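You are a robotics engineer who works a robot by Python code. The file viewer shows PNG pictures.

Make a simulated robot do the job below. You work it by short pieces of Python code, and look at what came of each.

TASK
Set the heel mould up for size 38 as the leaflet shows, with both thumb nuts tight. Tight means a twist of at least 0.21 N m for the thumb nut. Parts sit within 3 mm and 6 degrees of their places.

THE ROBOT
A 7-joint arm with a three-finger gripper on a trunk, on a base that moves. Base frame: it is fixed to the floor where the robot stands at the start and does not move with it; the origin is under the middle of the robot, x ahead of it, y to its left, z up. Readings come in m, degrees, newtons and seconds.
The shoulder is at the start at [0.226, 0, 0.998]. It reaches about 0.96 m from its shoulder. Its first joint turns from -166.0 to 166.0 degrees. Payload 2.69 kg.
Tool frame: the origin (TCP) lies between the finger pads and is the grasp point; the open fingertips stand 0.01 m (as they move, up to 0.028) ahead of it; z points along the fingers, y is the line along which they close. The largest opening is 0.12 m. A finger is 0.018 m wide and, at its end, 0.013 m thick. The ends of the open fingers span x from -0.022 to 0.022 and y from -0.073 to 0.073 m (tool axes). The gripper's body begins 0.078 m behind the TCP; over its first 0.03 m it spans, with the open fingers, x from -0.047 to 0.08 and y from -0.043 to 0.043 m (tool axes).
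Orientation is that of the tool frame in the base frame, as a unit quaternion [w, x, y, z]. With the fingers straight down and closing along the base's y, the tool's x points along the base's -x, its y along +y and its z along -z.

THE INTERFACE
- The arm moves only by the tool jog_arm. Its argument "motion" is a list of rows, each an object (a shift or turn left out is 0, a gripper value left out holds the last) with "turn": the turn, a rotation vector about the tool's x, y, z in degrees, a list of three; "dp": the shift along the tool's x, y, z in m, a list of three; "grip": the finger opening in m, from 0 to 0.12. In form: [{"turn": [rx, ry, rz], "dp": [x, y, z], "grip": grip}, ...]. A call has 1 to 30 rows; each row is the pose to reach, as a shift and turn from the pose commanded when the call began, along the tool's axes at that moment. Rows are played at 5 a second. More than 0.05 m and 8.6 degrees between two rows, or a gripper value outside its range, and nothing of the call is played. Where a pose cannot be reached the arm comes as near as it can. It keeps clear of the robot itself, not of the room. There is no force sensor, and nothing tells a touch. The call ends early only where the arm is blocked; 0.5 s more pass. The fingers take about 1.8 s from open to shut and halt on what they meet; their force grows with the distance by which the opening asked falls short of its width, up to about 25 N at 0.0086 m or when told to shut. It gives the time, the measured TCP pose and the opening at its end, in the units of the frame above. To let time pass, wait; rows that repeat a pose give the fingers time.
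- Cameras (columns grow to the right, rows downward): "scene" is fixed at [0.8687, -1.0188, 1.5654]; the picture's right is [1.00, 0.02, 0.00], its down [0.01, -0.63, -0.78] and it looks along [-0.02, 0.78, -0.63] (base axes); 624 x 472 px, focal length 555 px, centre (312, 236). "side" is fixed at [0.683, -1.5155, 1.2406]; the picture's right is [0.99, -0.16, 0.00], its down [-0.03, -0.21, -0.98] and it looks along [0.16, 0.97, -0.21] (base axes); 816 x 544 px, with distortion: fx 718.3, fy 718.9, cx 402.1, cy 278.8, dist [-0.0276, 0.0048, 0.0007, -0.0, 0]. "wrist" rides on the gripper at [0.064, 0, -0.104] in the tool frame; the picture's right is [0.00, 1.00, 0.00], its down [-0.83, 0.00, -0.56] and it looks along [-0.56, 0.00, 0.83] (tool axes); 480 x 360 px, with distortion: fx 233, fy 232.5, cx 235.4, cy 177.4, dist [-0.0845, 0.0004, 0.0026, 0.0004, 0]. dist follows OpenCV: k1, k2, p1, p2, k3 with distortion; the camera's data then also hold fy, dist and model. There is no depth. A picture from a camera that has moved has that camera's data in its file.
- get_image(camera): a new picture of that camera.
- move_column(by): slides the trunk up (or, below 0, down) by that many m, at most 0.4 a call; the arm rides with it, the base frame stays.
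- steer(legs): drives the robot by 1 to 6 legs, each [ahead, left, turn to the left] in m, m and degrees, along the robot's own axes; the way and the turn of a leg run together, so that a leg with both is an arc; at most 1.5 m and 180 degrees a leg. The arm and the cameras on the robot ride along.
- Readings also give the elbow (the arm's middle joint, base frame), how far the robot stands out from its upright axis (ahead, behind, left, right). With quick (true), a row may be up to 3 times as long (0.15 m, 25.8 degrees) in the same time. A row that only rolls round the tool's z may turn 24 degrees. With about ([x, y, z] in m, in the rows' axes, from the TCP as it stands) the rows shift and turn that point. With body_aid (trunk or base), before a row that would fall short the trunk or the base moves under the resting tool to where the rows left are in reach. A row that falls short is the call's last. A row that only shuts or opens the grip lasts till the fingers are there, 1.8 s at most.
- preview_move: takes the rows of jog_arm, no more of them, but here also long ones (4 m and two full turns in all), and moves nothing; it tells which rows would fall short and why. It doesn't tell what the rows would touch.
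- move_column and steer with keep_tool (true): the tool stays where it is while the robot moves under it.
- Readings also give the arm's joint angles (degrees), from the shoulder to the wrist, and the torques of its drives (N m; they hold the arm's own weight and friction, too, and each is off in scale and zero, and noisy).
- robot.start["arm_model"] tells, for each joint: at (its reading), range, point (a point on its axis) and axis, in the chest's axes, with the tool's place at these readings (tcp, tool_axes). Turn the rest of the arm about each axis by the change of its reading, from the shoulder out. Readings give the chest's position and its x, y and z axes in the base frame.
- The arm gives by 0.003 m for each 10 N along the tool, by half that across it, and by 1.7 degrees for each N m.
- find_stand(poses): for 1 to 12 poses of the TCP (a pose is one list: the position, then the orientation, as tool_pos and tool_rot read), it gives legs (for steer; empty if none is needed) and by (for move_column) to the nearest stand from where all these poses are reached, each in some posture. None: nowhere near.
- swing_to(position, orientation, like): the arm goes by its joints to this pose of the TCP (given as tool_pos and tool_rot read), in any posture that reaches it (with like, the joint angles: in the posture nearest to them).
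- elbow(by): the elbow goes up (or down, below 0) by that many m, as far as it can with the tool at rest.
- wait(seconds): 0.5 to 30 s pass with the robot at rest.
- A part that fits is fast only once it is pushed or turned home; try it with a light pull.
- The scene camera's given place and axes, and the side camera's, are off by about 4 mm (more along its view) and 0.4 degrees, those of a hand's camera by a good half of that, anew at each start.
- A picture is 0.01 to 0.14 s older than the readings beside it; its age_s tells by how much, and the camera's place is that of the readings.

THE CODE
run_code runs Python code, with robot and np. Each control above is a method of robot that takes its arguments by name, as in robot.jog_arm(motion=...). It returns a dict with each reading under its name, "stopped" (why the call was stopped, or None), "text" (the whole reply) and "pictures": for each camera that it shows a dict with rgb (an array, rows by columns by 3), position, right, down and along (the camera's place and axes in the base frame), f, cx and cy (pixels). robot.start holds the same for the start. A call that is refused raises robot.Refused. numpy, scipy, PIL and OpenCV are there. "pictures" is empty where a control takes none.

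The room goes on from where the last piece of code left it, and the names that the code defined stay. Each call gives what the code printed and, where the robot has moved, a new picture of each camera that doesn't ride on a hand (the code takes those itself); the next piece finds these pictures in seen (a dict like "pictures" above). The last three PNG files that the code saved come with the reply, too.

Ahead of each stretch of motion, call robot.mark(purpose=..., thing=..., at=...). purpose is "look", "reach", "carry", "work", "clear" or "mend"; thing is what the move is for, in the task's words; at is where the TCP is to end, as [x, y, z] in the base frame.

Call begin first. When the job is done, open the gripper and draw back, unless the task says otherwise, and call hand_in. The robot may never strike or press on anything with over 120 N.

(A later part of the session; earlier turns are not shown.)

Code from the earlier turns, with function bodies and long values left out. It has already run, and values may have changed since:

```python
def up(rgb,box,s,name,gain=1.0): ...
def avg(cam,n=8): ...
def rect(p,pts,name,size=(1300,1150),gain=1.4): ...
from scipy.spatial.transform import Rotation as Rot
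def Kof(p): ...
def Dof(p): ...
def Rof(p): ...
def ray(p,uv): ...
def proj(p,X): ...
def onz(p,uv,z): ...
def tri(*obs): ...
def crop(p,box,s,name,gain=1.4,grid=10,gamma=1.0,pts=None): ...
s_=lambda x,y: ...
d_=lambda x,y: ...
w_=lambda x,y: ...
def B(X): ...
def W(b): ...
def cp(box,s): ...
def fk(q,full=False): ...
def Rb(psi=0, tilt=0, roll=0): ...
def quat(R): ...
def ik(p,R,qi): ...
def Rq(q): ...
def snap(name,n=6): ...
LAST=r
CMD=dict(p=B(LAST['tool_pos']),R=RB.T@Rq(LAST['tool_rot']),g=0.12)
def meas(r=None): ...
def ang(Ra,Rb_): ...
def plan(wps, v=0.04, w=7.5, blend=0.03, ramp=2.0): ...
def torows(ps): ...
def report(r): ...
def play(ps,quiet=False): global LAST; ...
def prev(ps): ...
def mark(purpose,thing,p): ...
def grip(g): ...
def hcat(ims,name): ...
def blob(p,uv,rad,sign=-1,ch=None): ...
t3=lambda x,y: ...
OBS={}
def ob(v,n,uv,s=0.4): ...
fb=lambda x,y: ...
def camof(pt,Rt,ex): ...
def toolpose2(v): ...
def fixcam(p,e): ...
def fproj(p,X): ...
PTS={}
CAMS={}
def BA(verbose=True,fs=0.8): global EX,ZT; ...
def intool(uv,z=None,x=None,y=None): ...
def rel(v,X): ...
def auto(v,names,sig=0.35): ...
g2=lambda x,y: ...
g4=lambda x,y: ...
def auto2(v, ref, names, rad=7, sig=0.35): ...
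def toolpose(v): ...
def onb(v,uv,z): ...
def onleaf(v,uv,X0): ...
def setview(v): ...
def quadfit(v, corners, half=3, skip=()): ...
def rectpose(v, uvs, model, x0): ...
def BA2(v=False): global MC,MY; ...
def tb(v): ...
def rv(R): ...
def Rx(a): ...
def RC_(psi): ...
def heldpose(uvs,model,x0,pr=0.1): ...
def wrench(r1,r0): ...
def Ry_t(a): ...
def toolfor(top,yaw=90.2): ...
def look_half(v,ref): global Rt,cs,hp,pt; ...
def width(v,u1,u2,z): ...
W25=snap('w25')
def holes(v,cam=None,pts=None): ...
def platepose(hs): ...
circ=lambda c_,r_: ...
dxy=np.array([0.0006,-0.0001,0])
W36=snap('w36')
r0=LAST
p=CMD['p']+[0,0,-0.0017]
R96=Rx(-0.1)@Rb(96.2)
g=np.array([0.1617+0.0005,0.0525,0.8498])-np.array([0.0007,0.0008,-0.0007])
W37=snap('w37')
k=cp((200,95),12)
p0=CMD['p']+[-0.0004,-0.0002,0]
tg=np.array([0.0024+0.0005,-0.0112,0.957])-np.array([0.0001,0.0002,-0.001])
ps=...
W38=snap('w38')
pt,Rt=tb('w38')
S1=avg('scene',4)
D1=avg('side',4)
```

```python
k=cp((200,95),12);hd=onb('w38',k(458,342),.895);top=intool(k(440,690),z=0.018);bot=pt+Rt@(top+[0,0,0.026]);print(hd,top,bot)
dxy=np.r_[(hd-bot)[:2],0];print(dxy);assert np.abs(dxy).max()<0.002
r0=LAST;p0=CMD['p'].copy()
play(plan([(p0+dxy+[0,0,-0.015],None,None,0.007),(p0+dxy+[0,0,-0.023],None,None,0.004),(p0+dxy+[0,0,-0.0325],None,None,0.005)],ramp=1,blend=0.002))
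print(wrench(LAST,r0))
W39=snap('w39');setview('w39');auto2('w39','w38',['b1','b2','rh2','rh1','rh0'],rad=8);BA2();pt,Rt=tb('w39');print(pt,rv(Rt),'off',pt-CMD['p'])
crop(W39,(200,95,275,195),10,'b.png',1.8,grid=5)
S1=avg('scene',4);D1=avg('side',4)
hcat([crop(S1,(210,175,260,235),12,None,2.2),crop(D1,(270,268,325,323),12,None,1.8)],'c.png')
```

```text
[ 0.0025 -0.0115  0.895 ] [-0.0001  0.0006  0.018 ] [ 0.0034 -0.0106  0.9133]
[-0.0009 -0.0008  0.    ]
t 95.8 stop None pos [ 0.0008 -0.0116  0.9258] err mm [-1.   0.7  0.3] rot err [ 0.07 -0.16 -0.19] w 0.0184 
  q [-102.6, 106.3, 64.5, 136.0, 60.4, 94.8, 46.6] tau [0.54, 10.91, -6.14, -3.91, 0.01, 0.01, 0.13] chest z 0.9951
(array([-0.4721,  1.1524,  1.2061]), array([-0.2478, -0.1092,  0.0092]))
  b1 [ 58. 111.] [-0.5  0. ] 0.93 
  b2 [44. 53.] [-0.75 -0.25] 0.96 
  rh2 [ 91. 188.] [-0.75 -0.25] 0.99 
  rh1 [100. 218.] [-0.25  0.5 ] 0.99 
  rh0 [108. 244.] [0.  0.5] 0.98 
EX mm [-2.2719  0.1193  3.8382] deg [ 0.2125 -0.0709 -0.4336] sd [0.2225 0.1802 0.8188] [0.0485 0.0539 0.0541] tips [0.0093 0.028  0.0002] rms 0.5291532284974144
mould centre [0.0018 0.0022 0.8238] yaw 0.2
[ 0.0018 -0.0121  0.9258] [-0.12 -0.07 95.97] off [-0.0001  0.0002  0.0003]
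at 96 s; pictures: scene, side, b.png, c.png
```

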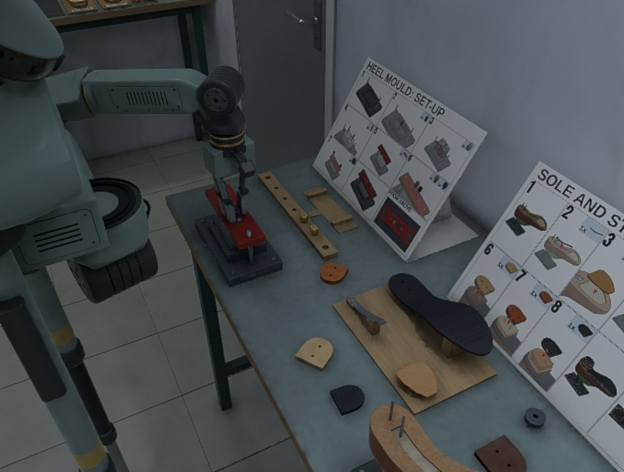

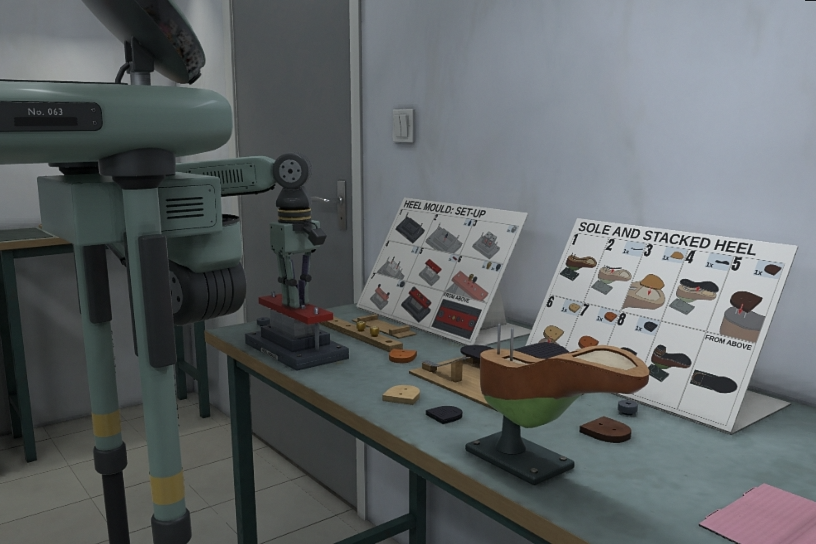

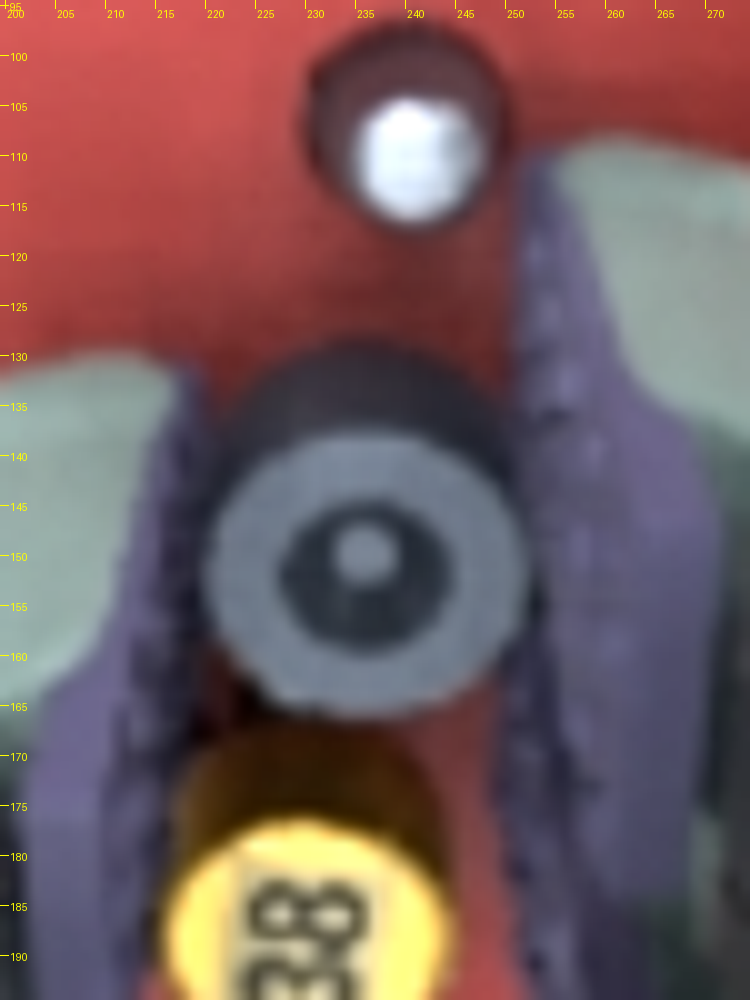

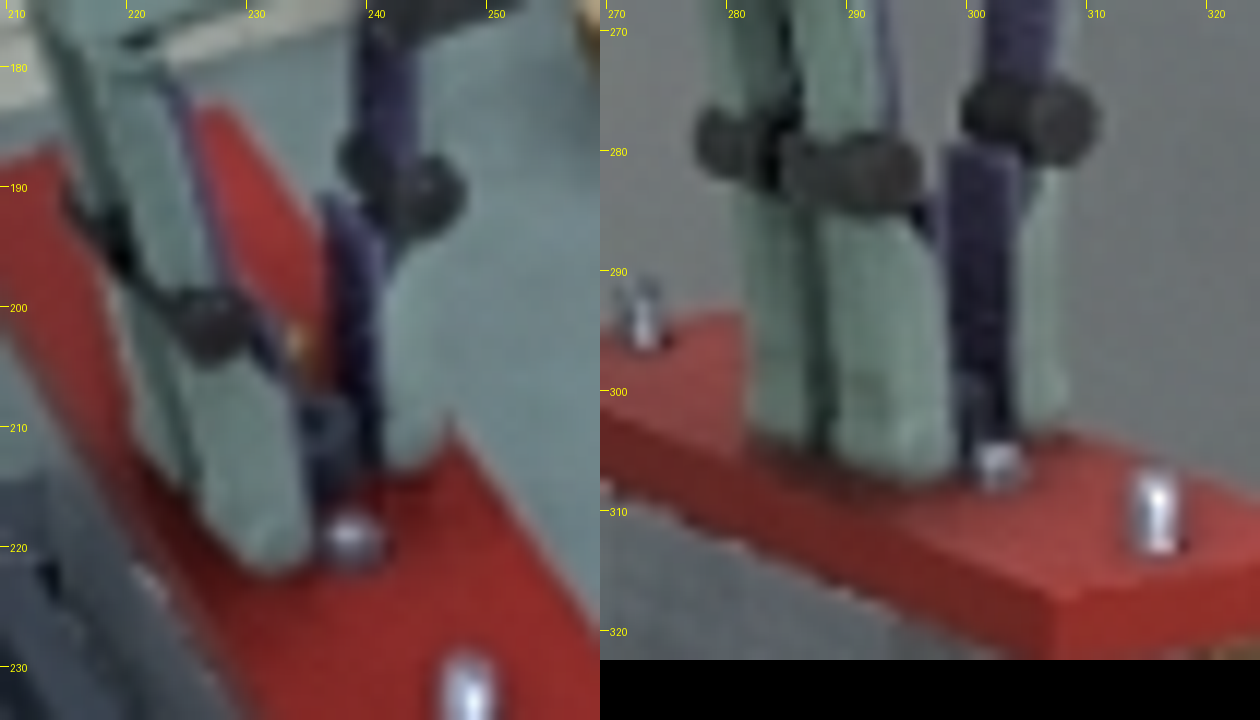

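```python
r0=LAST;p=CMD['p']+[0.0003,0.0002,-0.0012];mark('work','dark plug',p)
play([(p,CMD['R'],0.0)]);print(wrench(LAST,r0))
mark('clear','dark plug',[p[0],p[1],0.96])
play([(p+[0,0,0.0012],CMD['R'],0.028)],quiet=True)
def RD_(psi): return Rx(-0.1)@Rb(psi)
tg=np.array([0.0367,0.2124,0.862])-np.array([0.0003,0.0008,-0.0008])
ps=plan([([p[0],p[1],0.962],None,None,0.025),([tg[0]-0.003,tg[1]-0.015,0.955],RD_(175),0.042,0.04),(tg,RD_(205),0.044,0.025)],blend=0.025,w=8.3);prev(ps)
mark('reach','thumb nut',[0.0367,0.2124,0.833])
play(ps)
W40=snap('w40');setview('w40');crop(W40,(0,0,480,360),3,'a.png',1.2,grid=20);crop(W40,(200,95,275,170),12,'b.png',1.8,grid=5)
S1=avg('scene',4);D1=avg('side',4)
hcat([crop(S1,(195,170,285,260),7,None,2.2),crop(D1,(240,280,350,350),8,None,1.8)],'c.png')
```

```text
t 96.1 stop None pos [ 0.0008 -0.0116  0.9258] err mm [-1.3  0.5  1.5] rot err [ 0.07 -0.16 -0.19] w 0.0184 
  q [-102.6, 106.3, 64.5, 136.0, 60.4, 94.8, 46.6] tau [0.68, 10.48, -5.22, -3.46, 0.1, -0.04, 0.09] chest z 0.9952
(array([-0.7382, -0.0413,  3.599 ]), array([-0.0244, -0.0783, -0.0394]))
17 rows: every row is in reach
t 100.6 stop None pos [0.0366 0.2115 0.8608] err mm [ 0.2 -0.1 -2. ] rot err [ 0.11  0.23 -0.12] w 0.0431 
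  q [-106.8, 108.0, 88.4, 108.2, 72.4, 86.1, -24.9] tau [0.33, 15.21, -9.16, -2.37, 0.13, -0.02, 0.15] chest z 0.9992
at 101 s; pictures: scene, side, a.png, b.png, c.png
```

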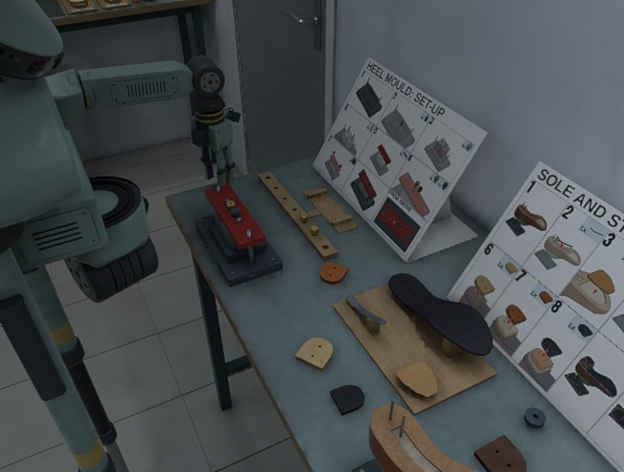

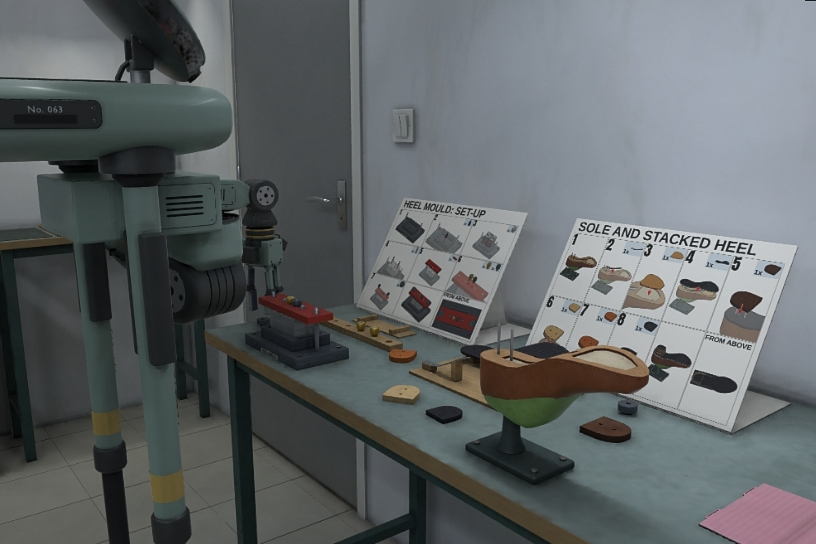

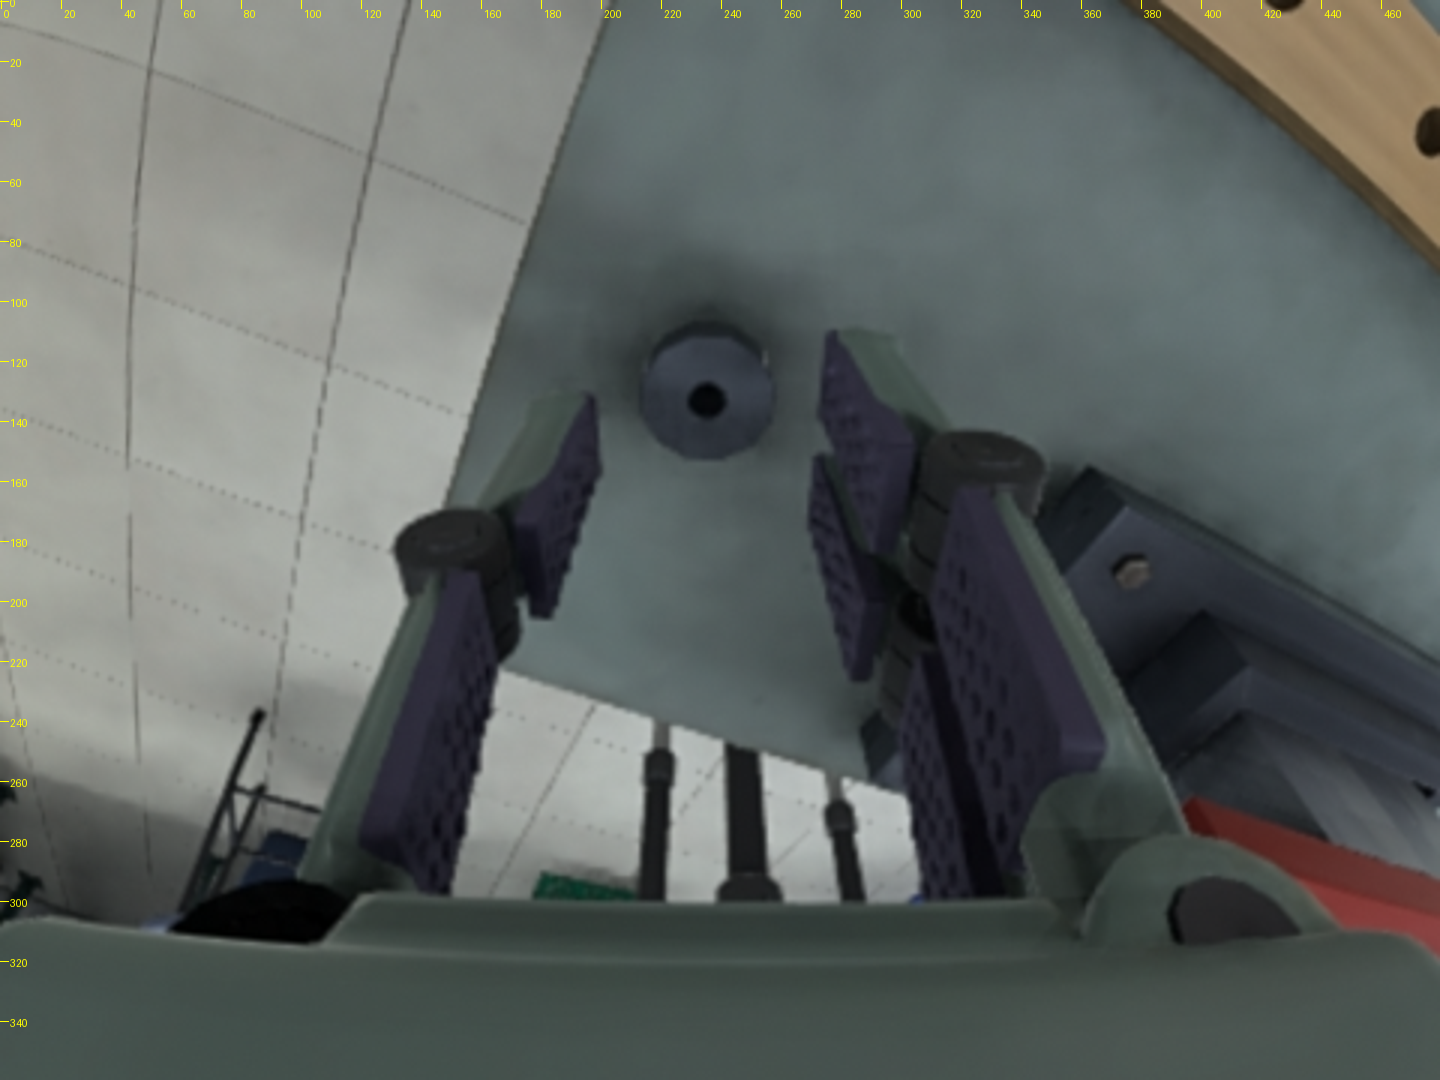

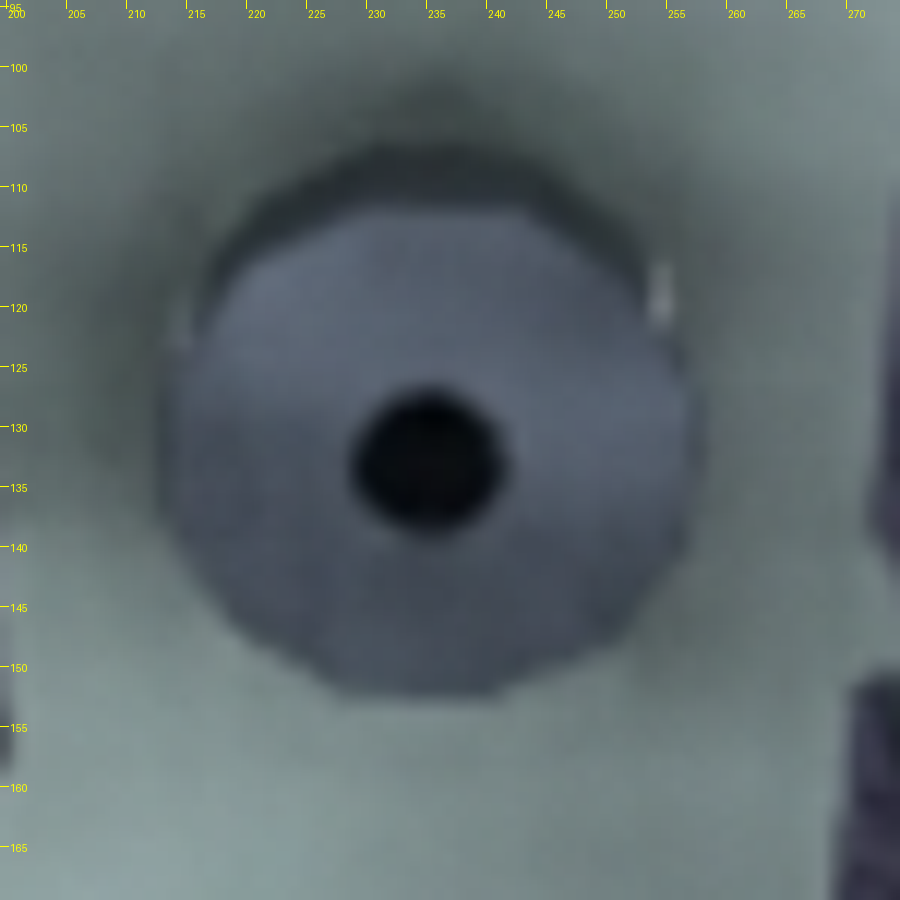

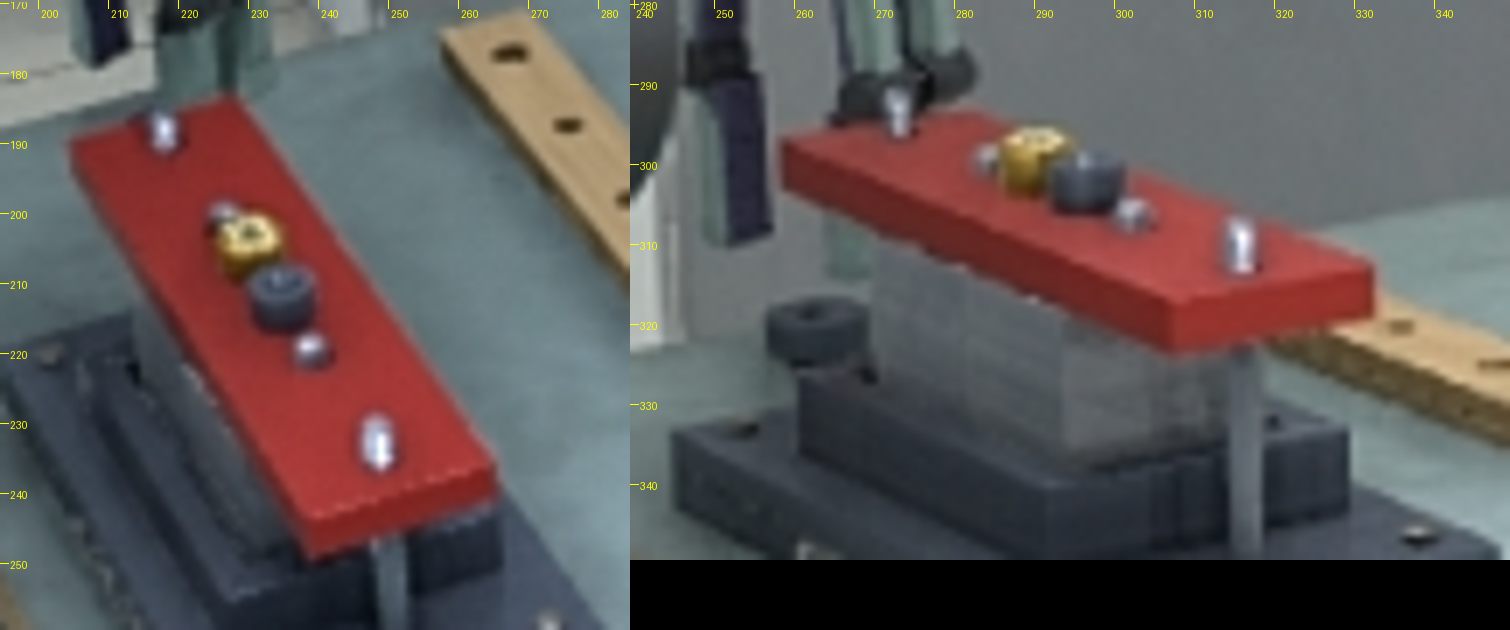

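```python
u=blob(W40,(235.3,133),8.5,-1);ob('w40','nut1',u,.25);ob('w40','scBL',blob(W40,t3(1133,571),7.5,1,0),.5);ob('w40','rh1',t3(1433,131),.8)
ob('w25','nut1',blob(W25,t3(1160,619),7,-1),.3)
BA2();pt,Rt=tb('w40');print(pt,rv(Rt),'off',pt-CMD['p'],PTS['nut1'],rel('w40',PTS['nut1']))
k=cp((200,95),12);n1=onb('w40',u,PTS['nut1'][2]);print(n1,width('w40',k(160,460),k(703,460),n1[2]),width('w40',k(350,460),k(510,460),n1[2]))
off=pt-CMD['p'];g=np.r_[n1[:2],0.8330]-0.0002*Rt[:,1]-off
ps=plan([(g,None,0.038)],v=0.014);play(ps+[(g,ps[-1][1],0.026)])
W41=snap('w41');setview('w41');crop(W41,(190,100,285,190),10,'b.png',1.8,grid=5)
u=blob(W41,(235.5,151),9.5,-1);print(u,intool(u,z=0.0175))
```

```text
EX mm [-2.0669  0.125   3.6512] deg [ 0.2328 -0.1137 -0.4451] sd [0.2155 0.18   0.8167] [0.0483 0.0539 0.0528] tips [0.0092 0.028  0.0002] rms 1.8829187195699524
  outlier w26 rh1 [-0.5384 -2.184 ]
  outlier w27 rh1 [-1.7106 -0.9403]
  outlier w37 rh1 [14.5003  4.1354]
  outlier w40 rh1 [-20.0698 -14.5247]
mould centre [0.0017 0.0021 0.8241] yaw 0.21
[0.0372 0.2121 0.8606] [  -0.32    0.16 -155.01] off [ 0.0008  0.0005 -0.0022] [0.0369 0.2122 0.8158] [-0.0001 -0.0001  0.0448]
[0.0368 0.2122 0.8158] 30.2 8.9
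t 102.4 stop None pos [0.0357 0.2124 0.834 ] err mm [-0.3  0.5 -1.2] rot err [ 0.11  0.23 -0.12] w 0.03 
  q [-106.7, 106.2, 91.0, 109.2, 75.0, 84.0, -25.5] tau [0.4, 15.73, -8.92, -2.02, 0.1, 0.02, 0.07] chest z 0.9992
[235.3492 151.0595] [0.0007 0.0001 0.0175]
at 102 s; pictures: scene, side, b.png
```

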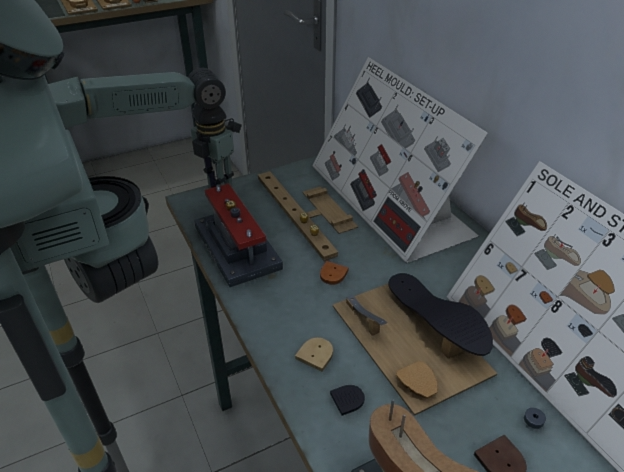

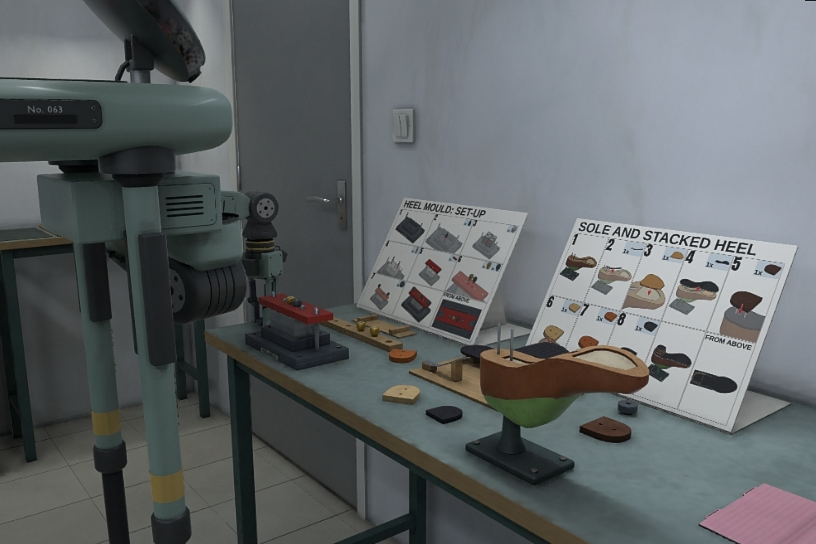

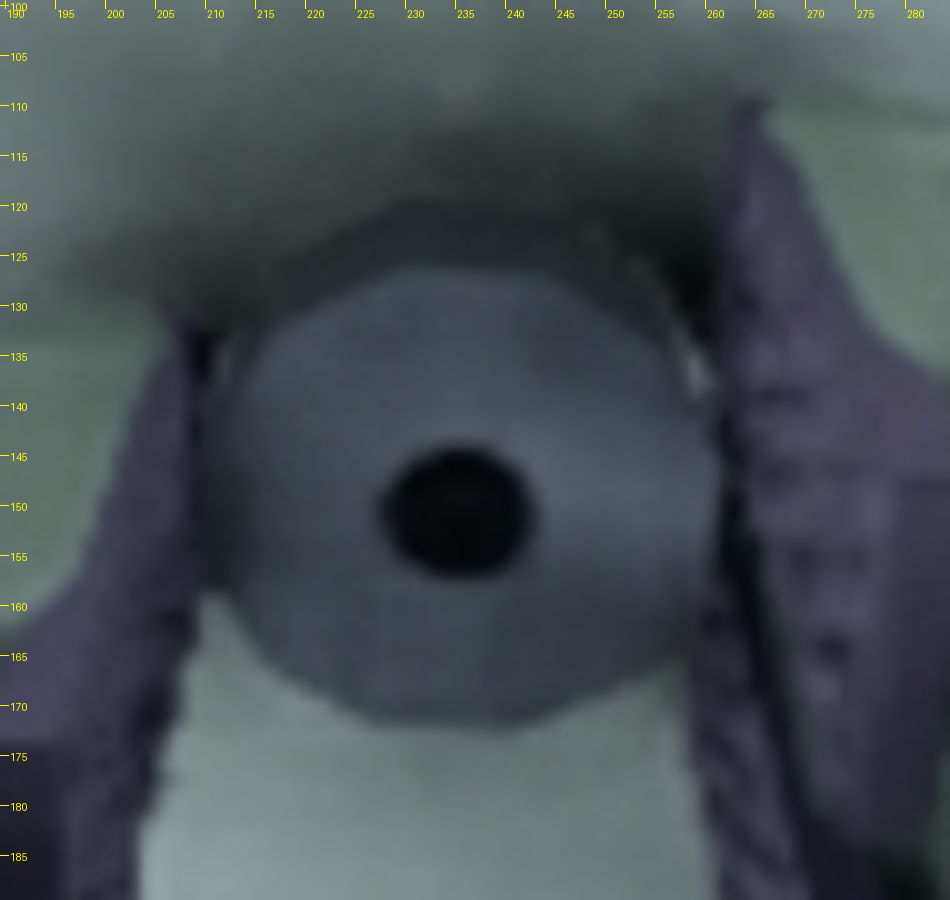

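```python
OBS.pop(('w40','rh1'));BA2();print(PTS['stL'],PTS['stR'],PTS['nut1'])
p0=CMD['p'].copy();tg=np.r_[PTS['stL'][:2],0.951]-np.array([0.0003,0.0005,-0.001])
ps=plan([(p0+[-0.003,-0.01,0.125],RD_(262),None,0.03),([tg[0]+0.002,tg[1]+0.01,0.968],RD_(312),None,0.03),(tg,RD_(320),None,0.015)],blend=0.025,w=8.3);prev(ps)
mark('carry','thumb nut',[0.0016,0.0885,0.94])
play(ps)
W42=snap('w42');setview('w42');crop(W42,(0,0,480,360),3,'a.png',1.3,grid=20)
S1=avg('scene',4);D1=avg('side',4)
hcat([crop(S1,(190,150,250,210),12,None,2.2),crop(D1,(248,258,303,313),12,None,1.8)],'c.png')
```

```text
EX mm [-2.2042  0.0968  3.7372] deg [ 0.2092 -0.077  -0.441 ] sd [0.2142 0.1792 0.8144] [0.0481 0.0537 0.0526] tips [0.0092 0.028  0.0002] rms 0.5324713617479973
mould centre [0.0018 0.0022 0.824 ] yaw 0.2
[0.0016 0.0884 0.9067] [ 0.0021 -0.0836  0.9073] [0.0368 0.2119 0.8159]
17 rows: every row is in reach
t 106.2 stop None pos [0.0013 0.0878 0.9516] err mm [ 0.1 -0.1 -0.4] rot err [ 0.07  0.16 -0.02] w 0.03 
  q [-111.6, 110.5, 68.2, 123.9, 60.8, 95.5, -156.7] tau [0.38, 11.68, -7.44, -4.3, 0.16, -0.01, 0.14] chest z 0.9979
at 106 s; pictures: scene, side, a.png, c.png
```

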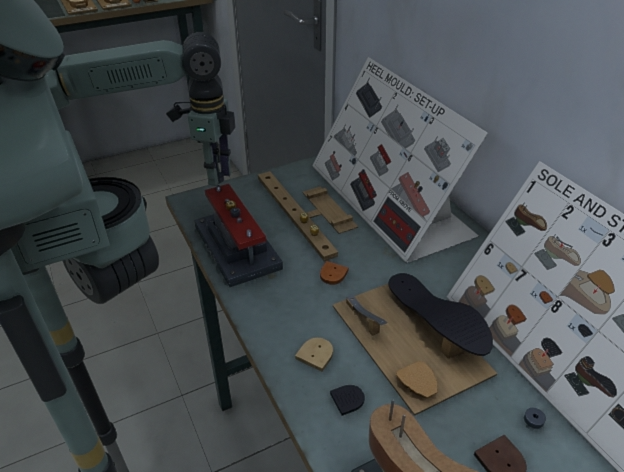

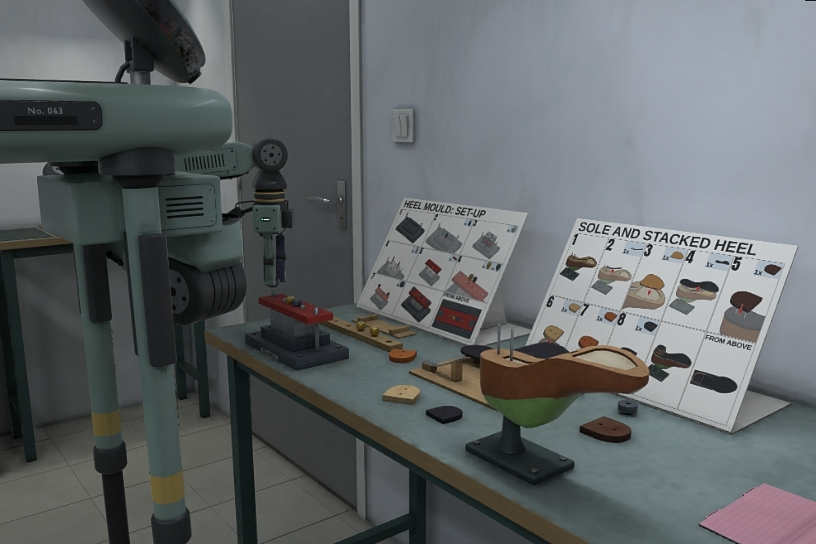

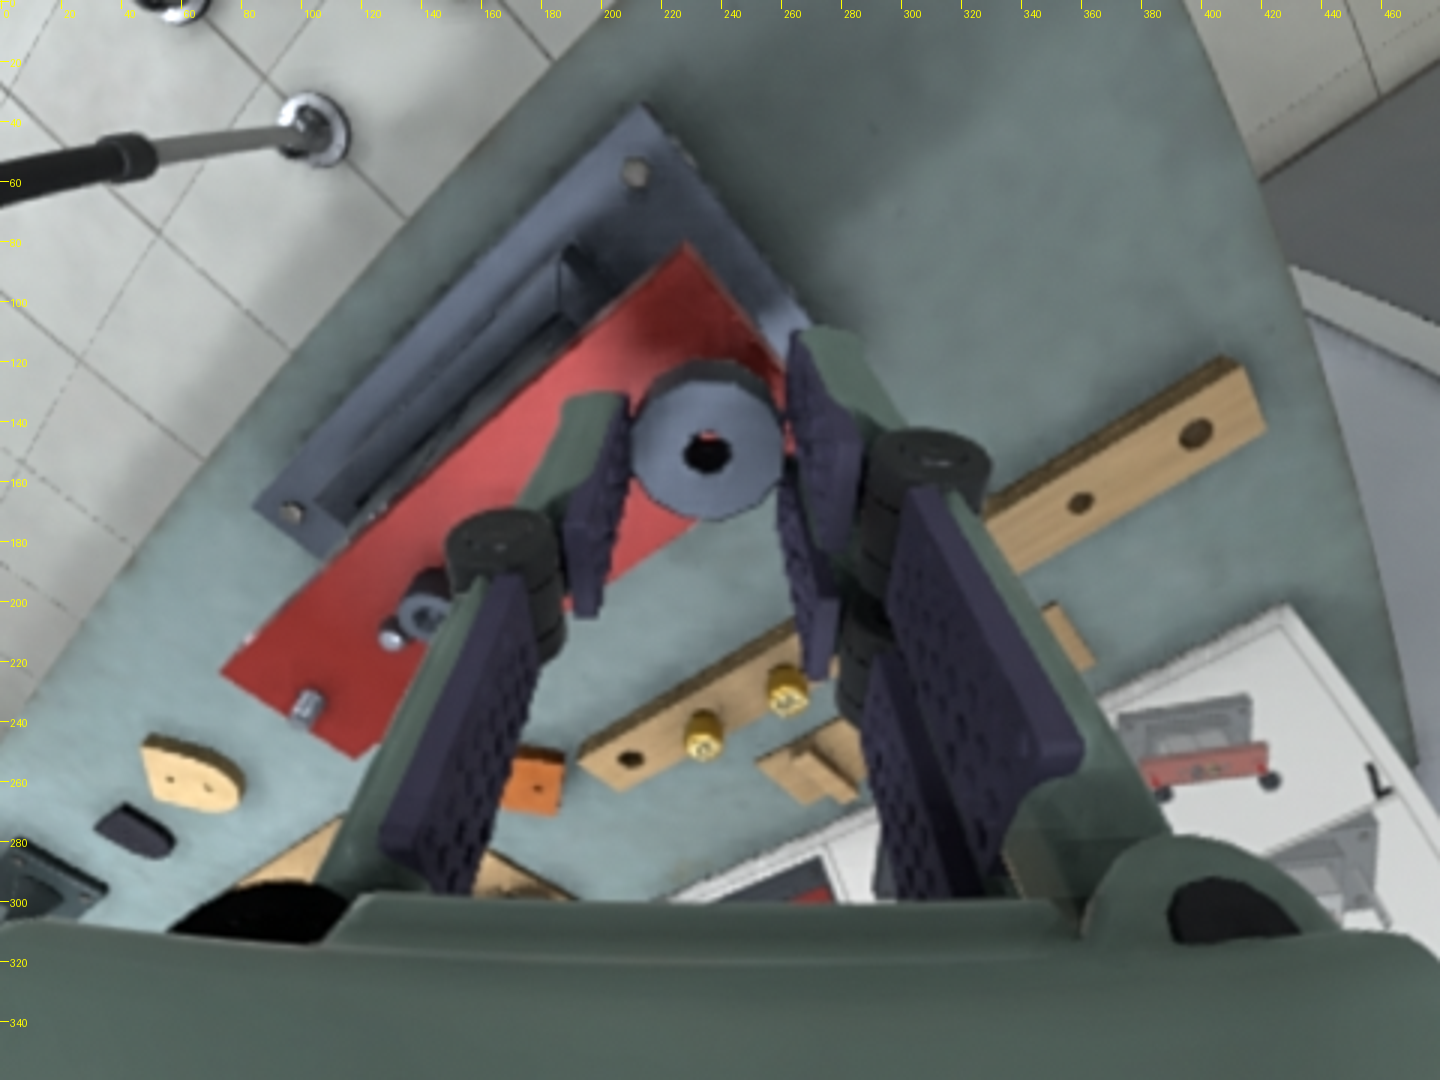

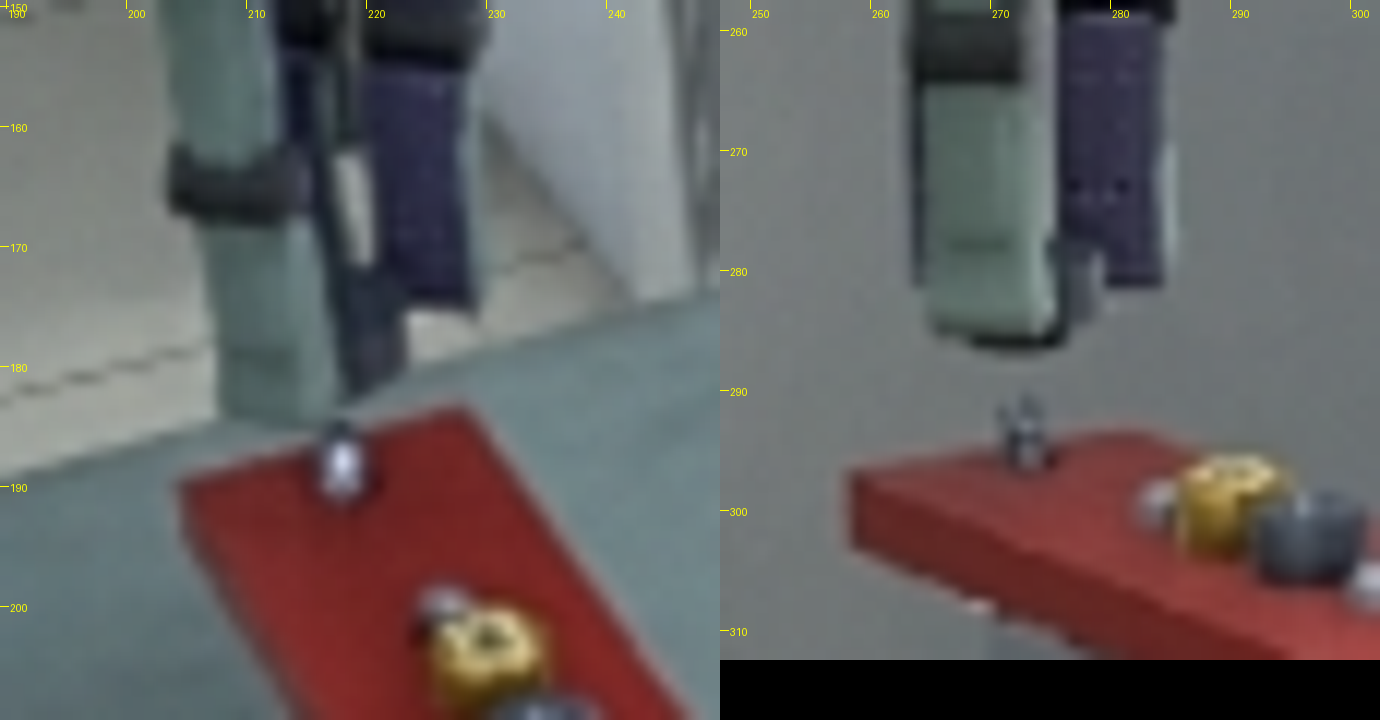

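```python
for n,u in [('scFL',blob(W42,t3(636,172),6,1,0)),('scFR',blob(W42,t3(293,512),4.5,1,0)),('rh0',blob(W42,t3(1196,433),8,-1,0)),('rh1',blob(W42,t3(1080,503),6.5,-1,0)),('or2',blob(W42,t3(538,788),3,-1,0)),('b1',t3(789,700)),('b2',t3(704,747)),('stR',t3(300,718))]:
    print(n,np.round(proj(CAMS['w42'],W(PTS[n]))[0]-u,1));ob('w42',n,u,.4 if n[:2] in('sc','rh','or') else .7)
BA2();pt,Rt=tb('w42');print(pt,rv(Rt),'off',pt-CMD['p'])
print('stud in tool',rel('w42',PTS['stL']))
c0=camof(np.zeros(3),np.eye(3),EX);print('plate corner',onb('w42',t3(686,240),.895))
crop(W42,(200,110,272,180),12,'b.png',1.8,grid=5,pts=np.r_[proj(c0,circ([.0004,.0001,.018],.0045)),proj(c0,circ([.0004,.0001,.034],.0045))])
```

```text
scFL [ 1.7 -0.7]
scFR [ 0.3 -0. ]
rh0 [ 1.  -0.2]
rh1 [ 0.6 -0. ]
or2 [0.4 0.1]
b1 [0.5 0.3]
b2 [ 0.9 -0.1]
stR [-0.5  2.7]
EX mm [-2.1198  0.1296  3.6294] deg [ 0.2112 -0.0878 -0.4442] sd [0.2085 0.1773 0.8128] [0.0461 0.0513 0.0523] tips [0.0092 0.028  0.0002] rms 0.5475341343798011
  outlier w42 stR [-0.8057  2.4363]
mould centre [0.0017 0.002  0.8242] yaw 0.22
[0.0017 0.0884 0.952 ] [ -0.07   0.16 -40.11] off [ 0.0004  0.0006 -0.    ]
stud in tool [-0.     -0.0001  0.0452]
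plate corner [-0.0263  0.1054  0.895 ]
at 106 s; pictures: b.png
```

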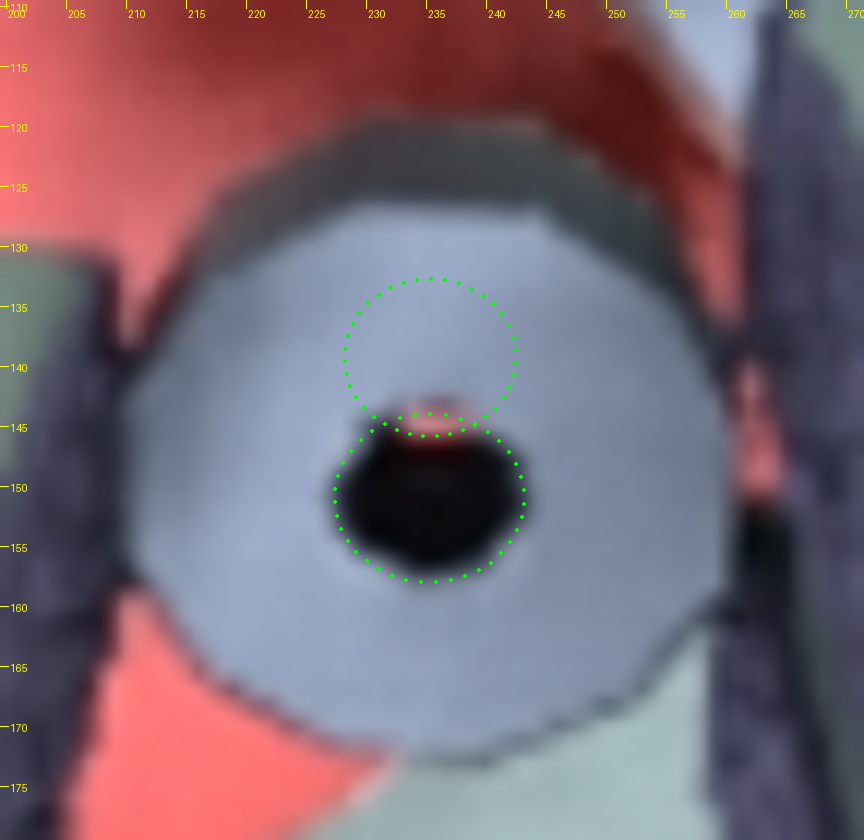

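```python
OBS.pop(('w42','stR'))
rfree=LAST;p0=CMD['p'].copy();dxy=Rt@np.array([-0.0003,-0.0001,0]);dxy[2]=0
play(plan([(p0+dxy+[0,0,-0.009],None,None,0.005),(p0+dxy+[0,0,-0.0155],None,None,0.003)],ramp=1,blend=0.001))
print(wrench(LAST,rfree))
def looknut(v,ref,names):
    global pt,Rt
    Wv=snap(v);setview(v);auto2(v,ref,names,rad=7);BA2();pt,Rt=tb(v);print(pt,rv(Rt),'off',pt-CMD['p'])
    S1=avg('scene',3);D1=avg('side',3)
    hcat([crop(Wv,(200,110,272,180),8,None,1.8,grid=5),crop(D1,(250,268,300,318),11,None,1.8)],'b.png')
looknut('w43','w42',['scFL','scFR','rh0','rh1','b1','b2'])
```

```text
t 107.4 stop None pos [0.0029 0.0873 0.936 ] err mm [ 1.5 -0.3 -0.5] rot err [ 0.04  0.32 -0.13] w 0.03 
  q [-111.5, 109.7, 70.1, 125.2, 62.5, 94.1, -157.0] tau [0.27, 12.0, -8.05, -4.22, 0.39, -0.34, 0.12] chest z 0.9979
(array([ 0.8961,  0.8354, -0.4745]), array([-0.3224,  0.5902, -0.019 ]))
  scFL [210.  59.] [-1.5   0.25] 0.97 
  scFR [ 91. 178.] [-0.5   0.25] 0.98 
  rh0 [407. 150.] [-0.5  0. ] 0.99 
  rh1 [367. 174.] [-0.5  0. ] 0.99 
  b1 [264. 242.] [-0.25 -0.25] 0.95 
  b2 [235. 258.] [-0.75  0.25] 0.97 
EX mm [-2.1109  0.1341  3.6039] deg [ 0.2039 -0.0855 -0.4464] sd [0.2041 0.175  0.8109] [0.0443 0.0488 0.0522] tips [0.0092 0.028  0.0002] rms 0.5339403815409034
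mould centre [0.0017 0.0019 0.8243] yaw 0.23
[0.0022 0.0881 0.9358] [ -0.11   0.28 -40.22] off [ 0.0007  0.0005 -0.0007]
at 107 s; pictures: scene, side, b.png
```

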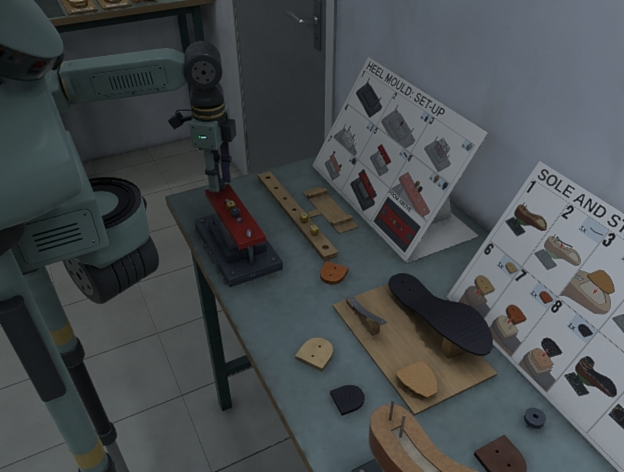

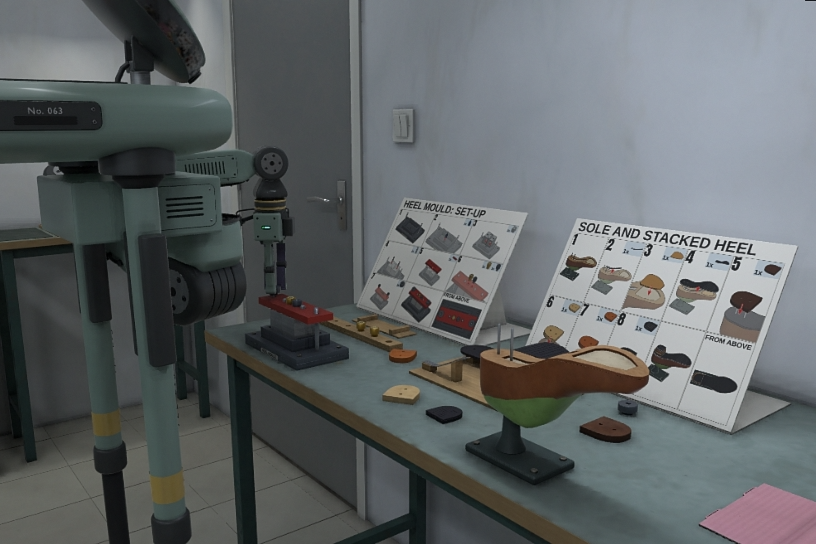

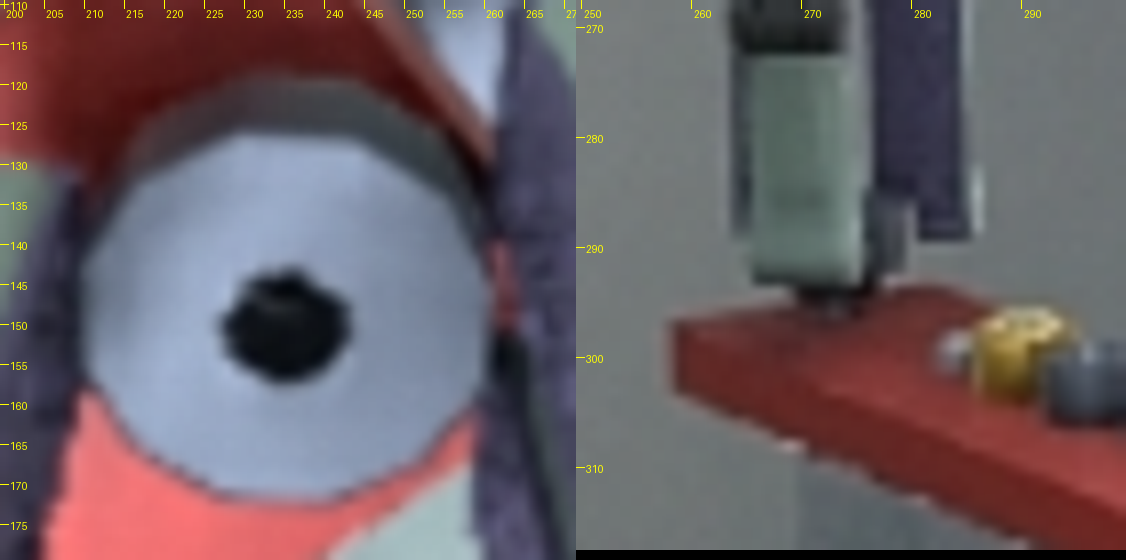

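```python
play(plan([(CMD['p']+[-0.0004,0.0001,-0.003],None,None,0.003)],ramp=0))
print(wrench(LAST,rfree))
looknut('w44','w43',['scFL','scFR','rh0','rh1','b1','b2'])
```

```text
t 107.8 stop None pos [0.0029 0.0873 0.9359] err mm [ 1.9 -0.4  2.4] rot err [-0.03  0.22 -0.13] w 0.03 
  q [-111.6, 109.6, 70.2, 125.2, 62.5, 94.0, -157.0] tau [0.05, 11.23, -6.04, -2.51, 0.19, -0.14, 0.05] chest z 0.9981
(array([3.0416, 2.3922, 6.2244]), array([-0.55  ,  0.8383, -0.0909]))
  scFL [209.  59.] [-1.25  0.25] 0.99 
  scFR [ 91. 178.] [-0.25  0.25] 0.99 
  rh0 [407. 150.] [-0.5  0. ] 1.0 
  rh1 [367. 174.] [-0.5  0. ] 1.0 
  b1 [264. 242.] [-0.25 -0.25] 0.97 
  b2 [235. 257.] [-0.75  0.25] 0.98 
EX mm [-2.0932  0.1508  3.5695] deg [ 0.2024 -0.0852 -0.4477] sd [0.2011 0.1735 0.8096] [0.043 0.047 0.052] tips [0.0092 0.028  0.0003] rms 0.5340267328178344
mould centre [0.0016 0.0019 0.8244] yaw 0.24
[0.002  0.0881 0.9358] [ -0.11   0.19 -40.22] off [0.001  0.0004 0.0023]
at 108 s; pictures: scene, side, b.png
```

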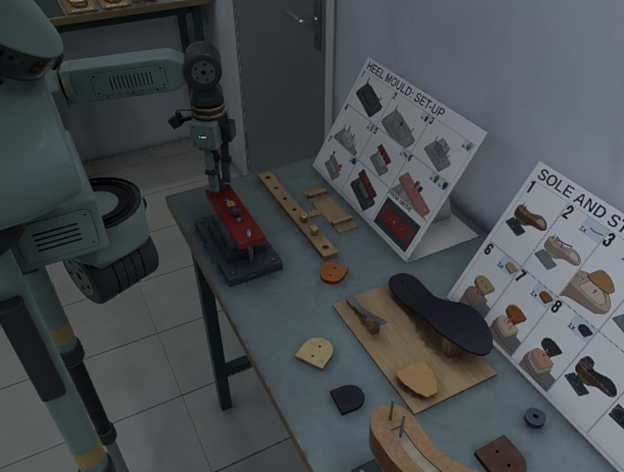

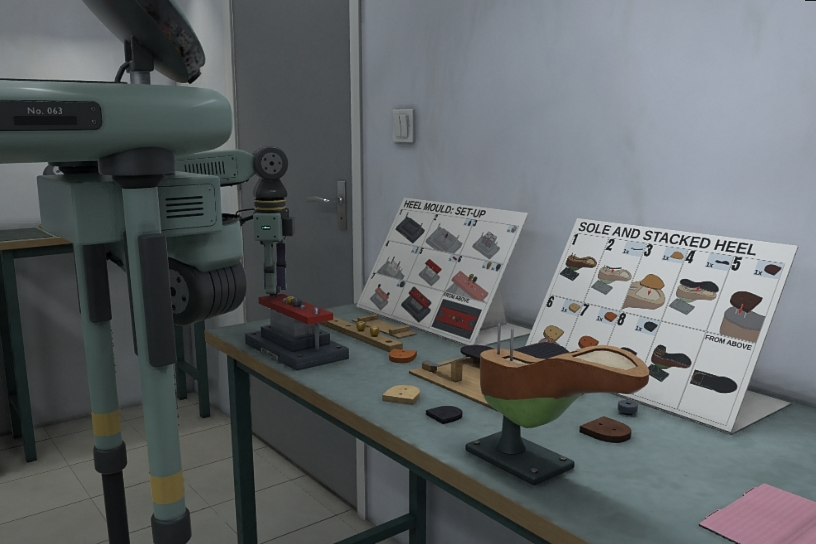

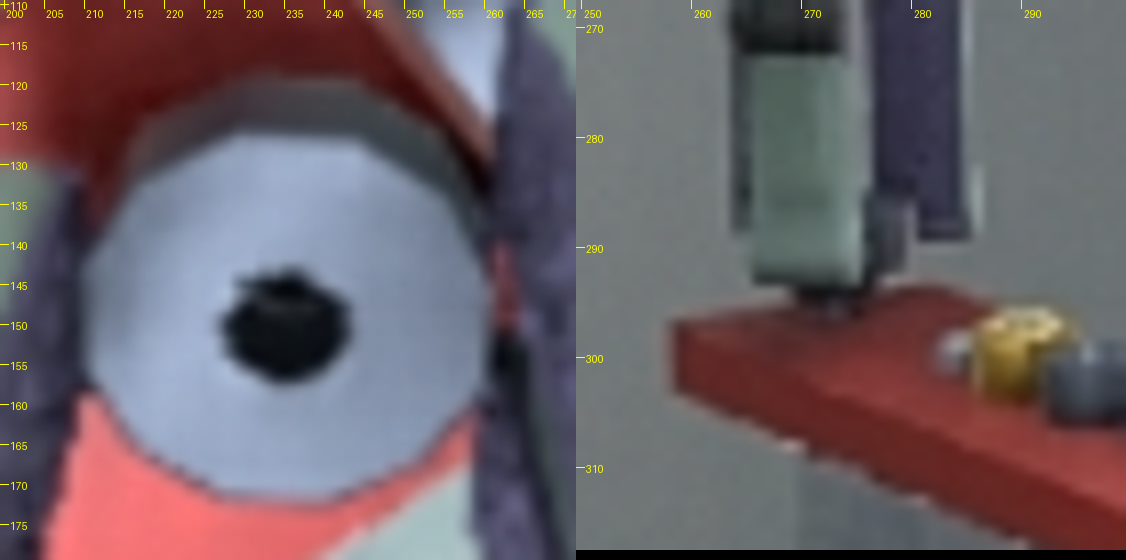

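```python
def roll(a,step=20,g=None,dz=0.0):
    n=int(np.ceil(abs(a)/step));t=np.arange(1,n+1)/n
    if n>=4:
        w_=np.minimum(1,np.minimum(np.arange(1,n+2),np.arange(n+1,0,-1))/2);t=np.cumsum(w_)/w_.sum()
    g=CMD['g'] if g is None else g
    return play([(CMD['p']+[0,0,dz*x],CMD['R']@Rot.from_euler('z',a*x,degrees=True).as_matrix(),g) for x in t])
def torows(ps):
    out=[];last=np.zeros(3)
    for p,R,g in ps:
        v=np.degrees(Rot.from_matrix(CMD['R'].T@R).as_rotvec());n=np.linalg.norm(v)
        if n>1e-6:
            alt=v*(1-360/n)
            if np.linalg.norm(alt-last)<np.linalg.norm(v-last): v=alt
        last=v;out.append(dict(dp=[float(x) for x in CMD['R'].T@(p-CMD['p'])],turn=[float(x) for x in v],grip=float(np.clip(g,0,0.12))))
    return out
mark('work','thumb nut',[0.0016,0.0884,0.929])
roll(160)
print(wrench(LAST,rfree))
W45=snap('w45');setview('w45');crop(W45,(0,0,480,360),3,'a.png',1.3,grid=20)
pt,Rt=tb('w45');print(pt,rv(Rt),'off',pt-CMD['p'])
D1=avg('side',3);hcat([crop(W45,(200,110,272,180),8,None,1.8,grid=5),crop(D1,(250,268,300,318),11,None,1.8)],'b.png')
```

```text
t 110.0 stop None pos [0.001  0.0878 0.9346] err mm [-0.   0.2  1.1] rot err [ 0.05 -0.1  -0.29] w 0.03 
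  q [-109.3, 103.0, 67.5, 125.6, 66.0, 99.7, 0.2] tau [0.75, 12.02, -6.5, -3.0, 0.15, 0.16, 0.12] chest z 0.9995
(array([0.3643, 2.4329, 3.0847]), array([-0.6227, -0.0825, -0.0229]))
[0.0007 0.0885 0.934 ] [ -0.31   0.04 159.8 ] off [-0.0003  0.0008  0.0005]
at 110 s; pictures: scene, side, a.png, b.png
```

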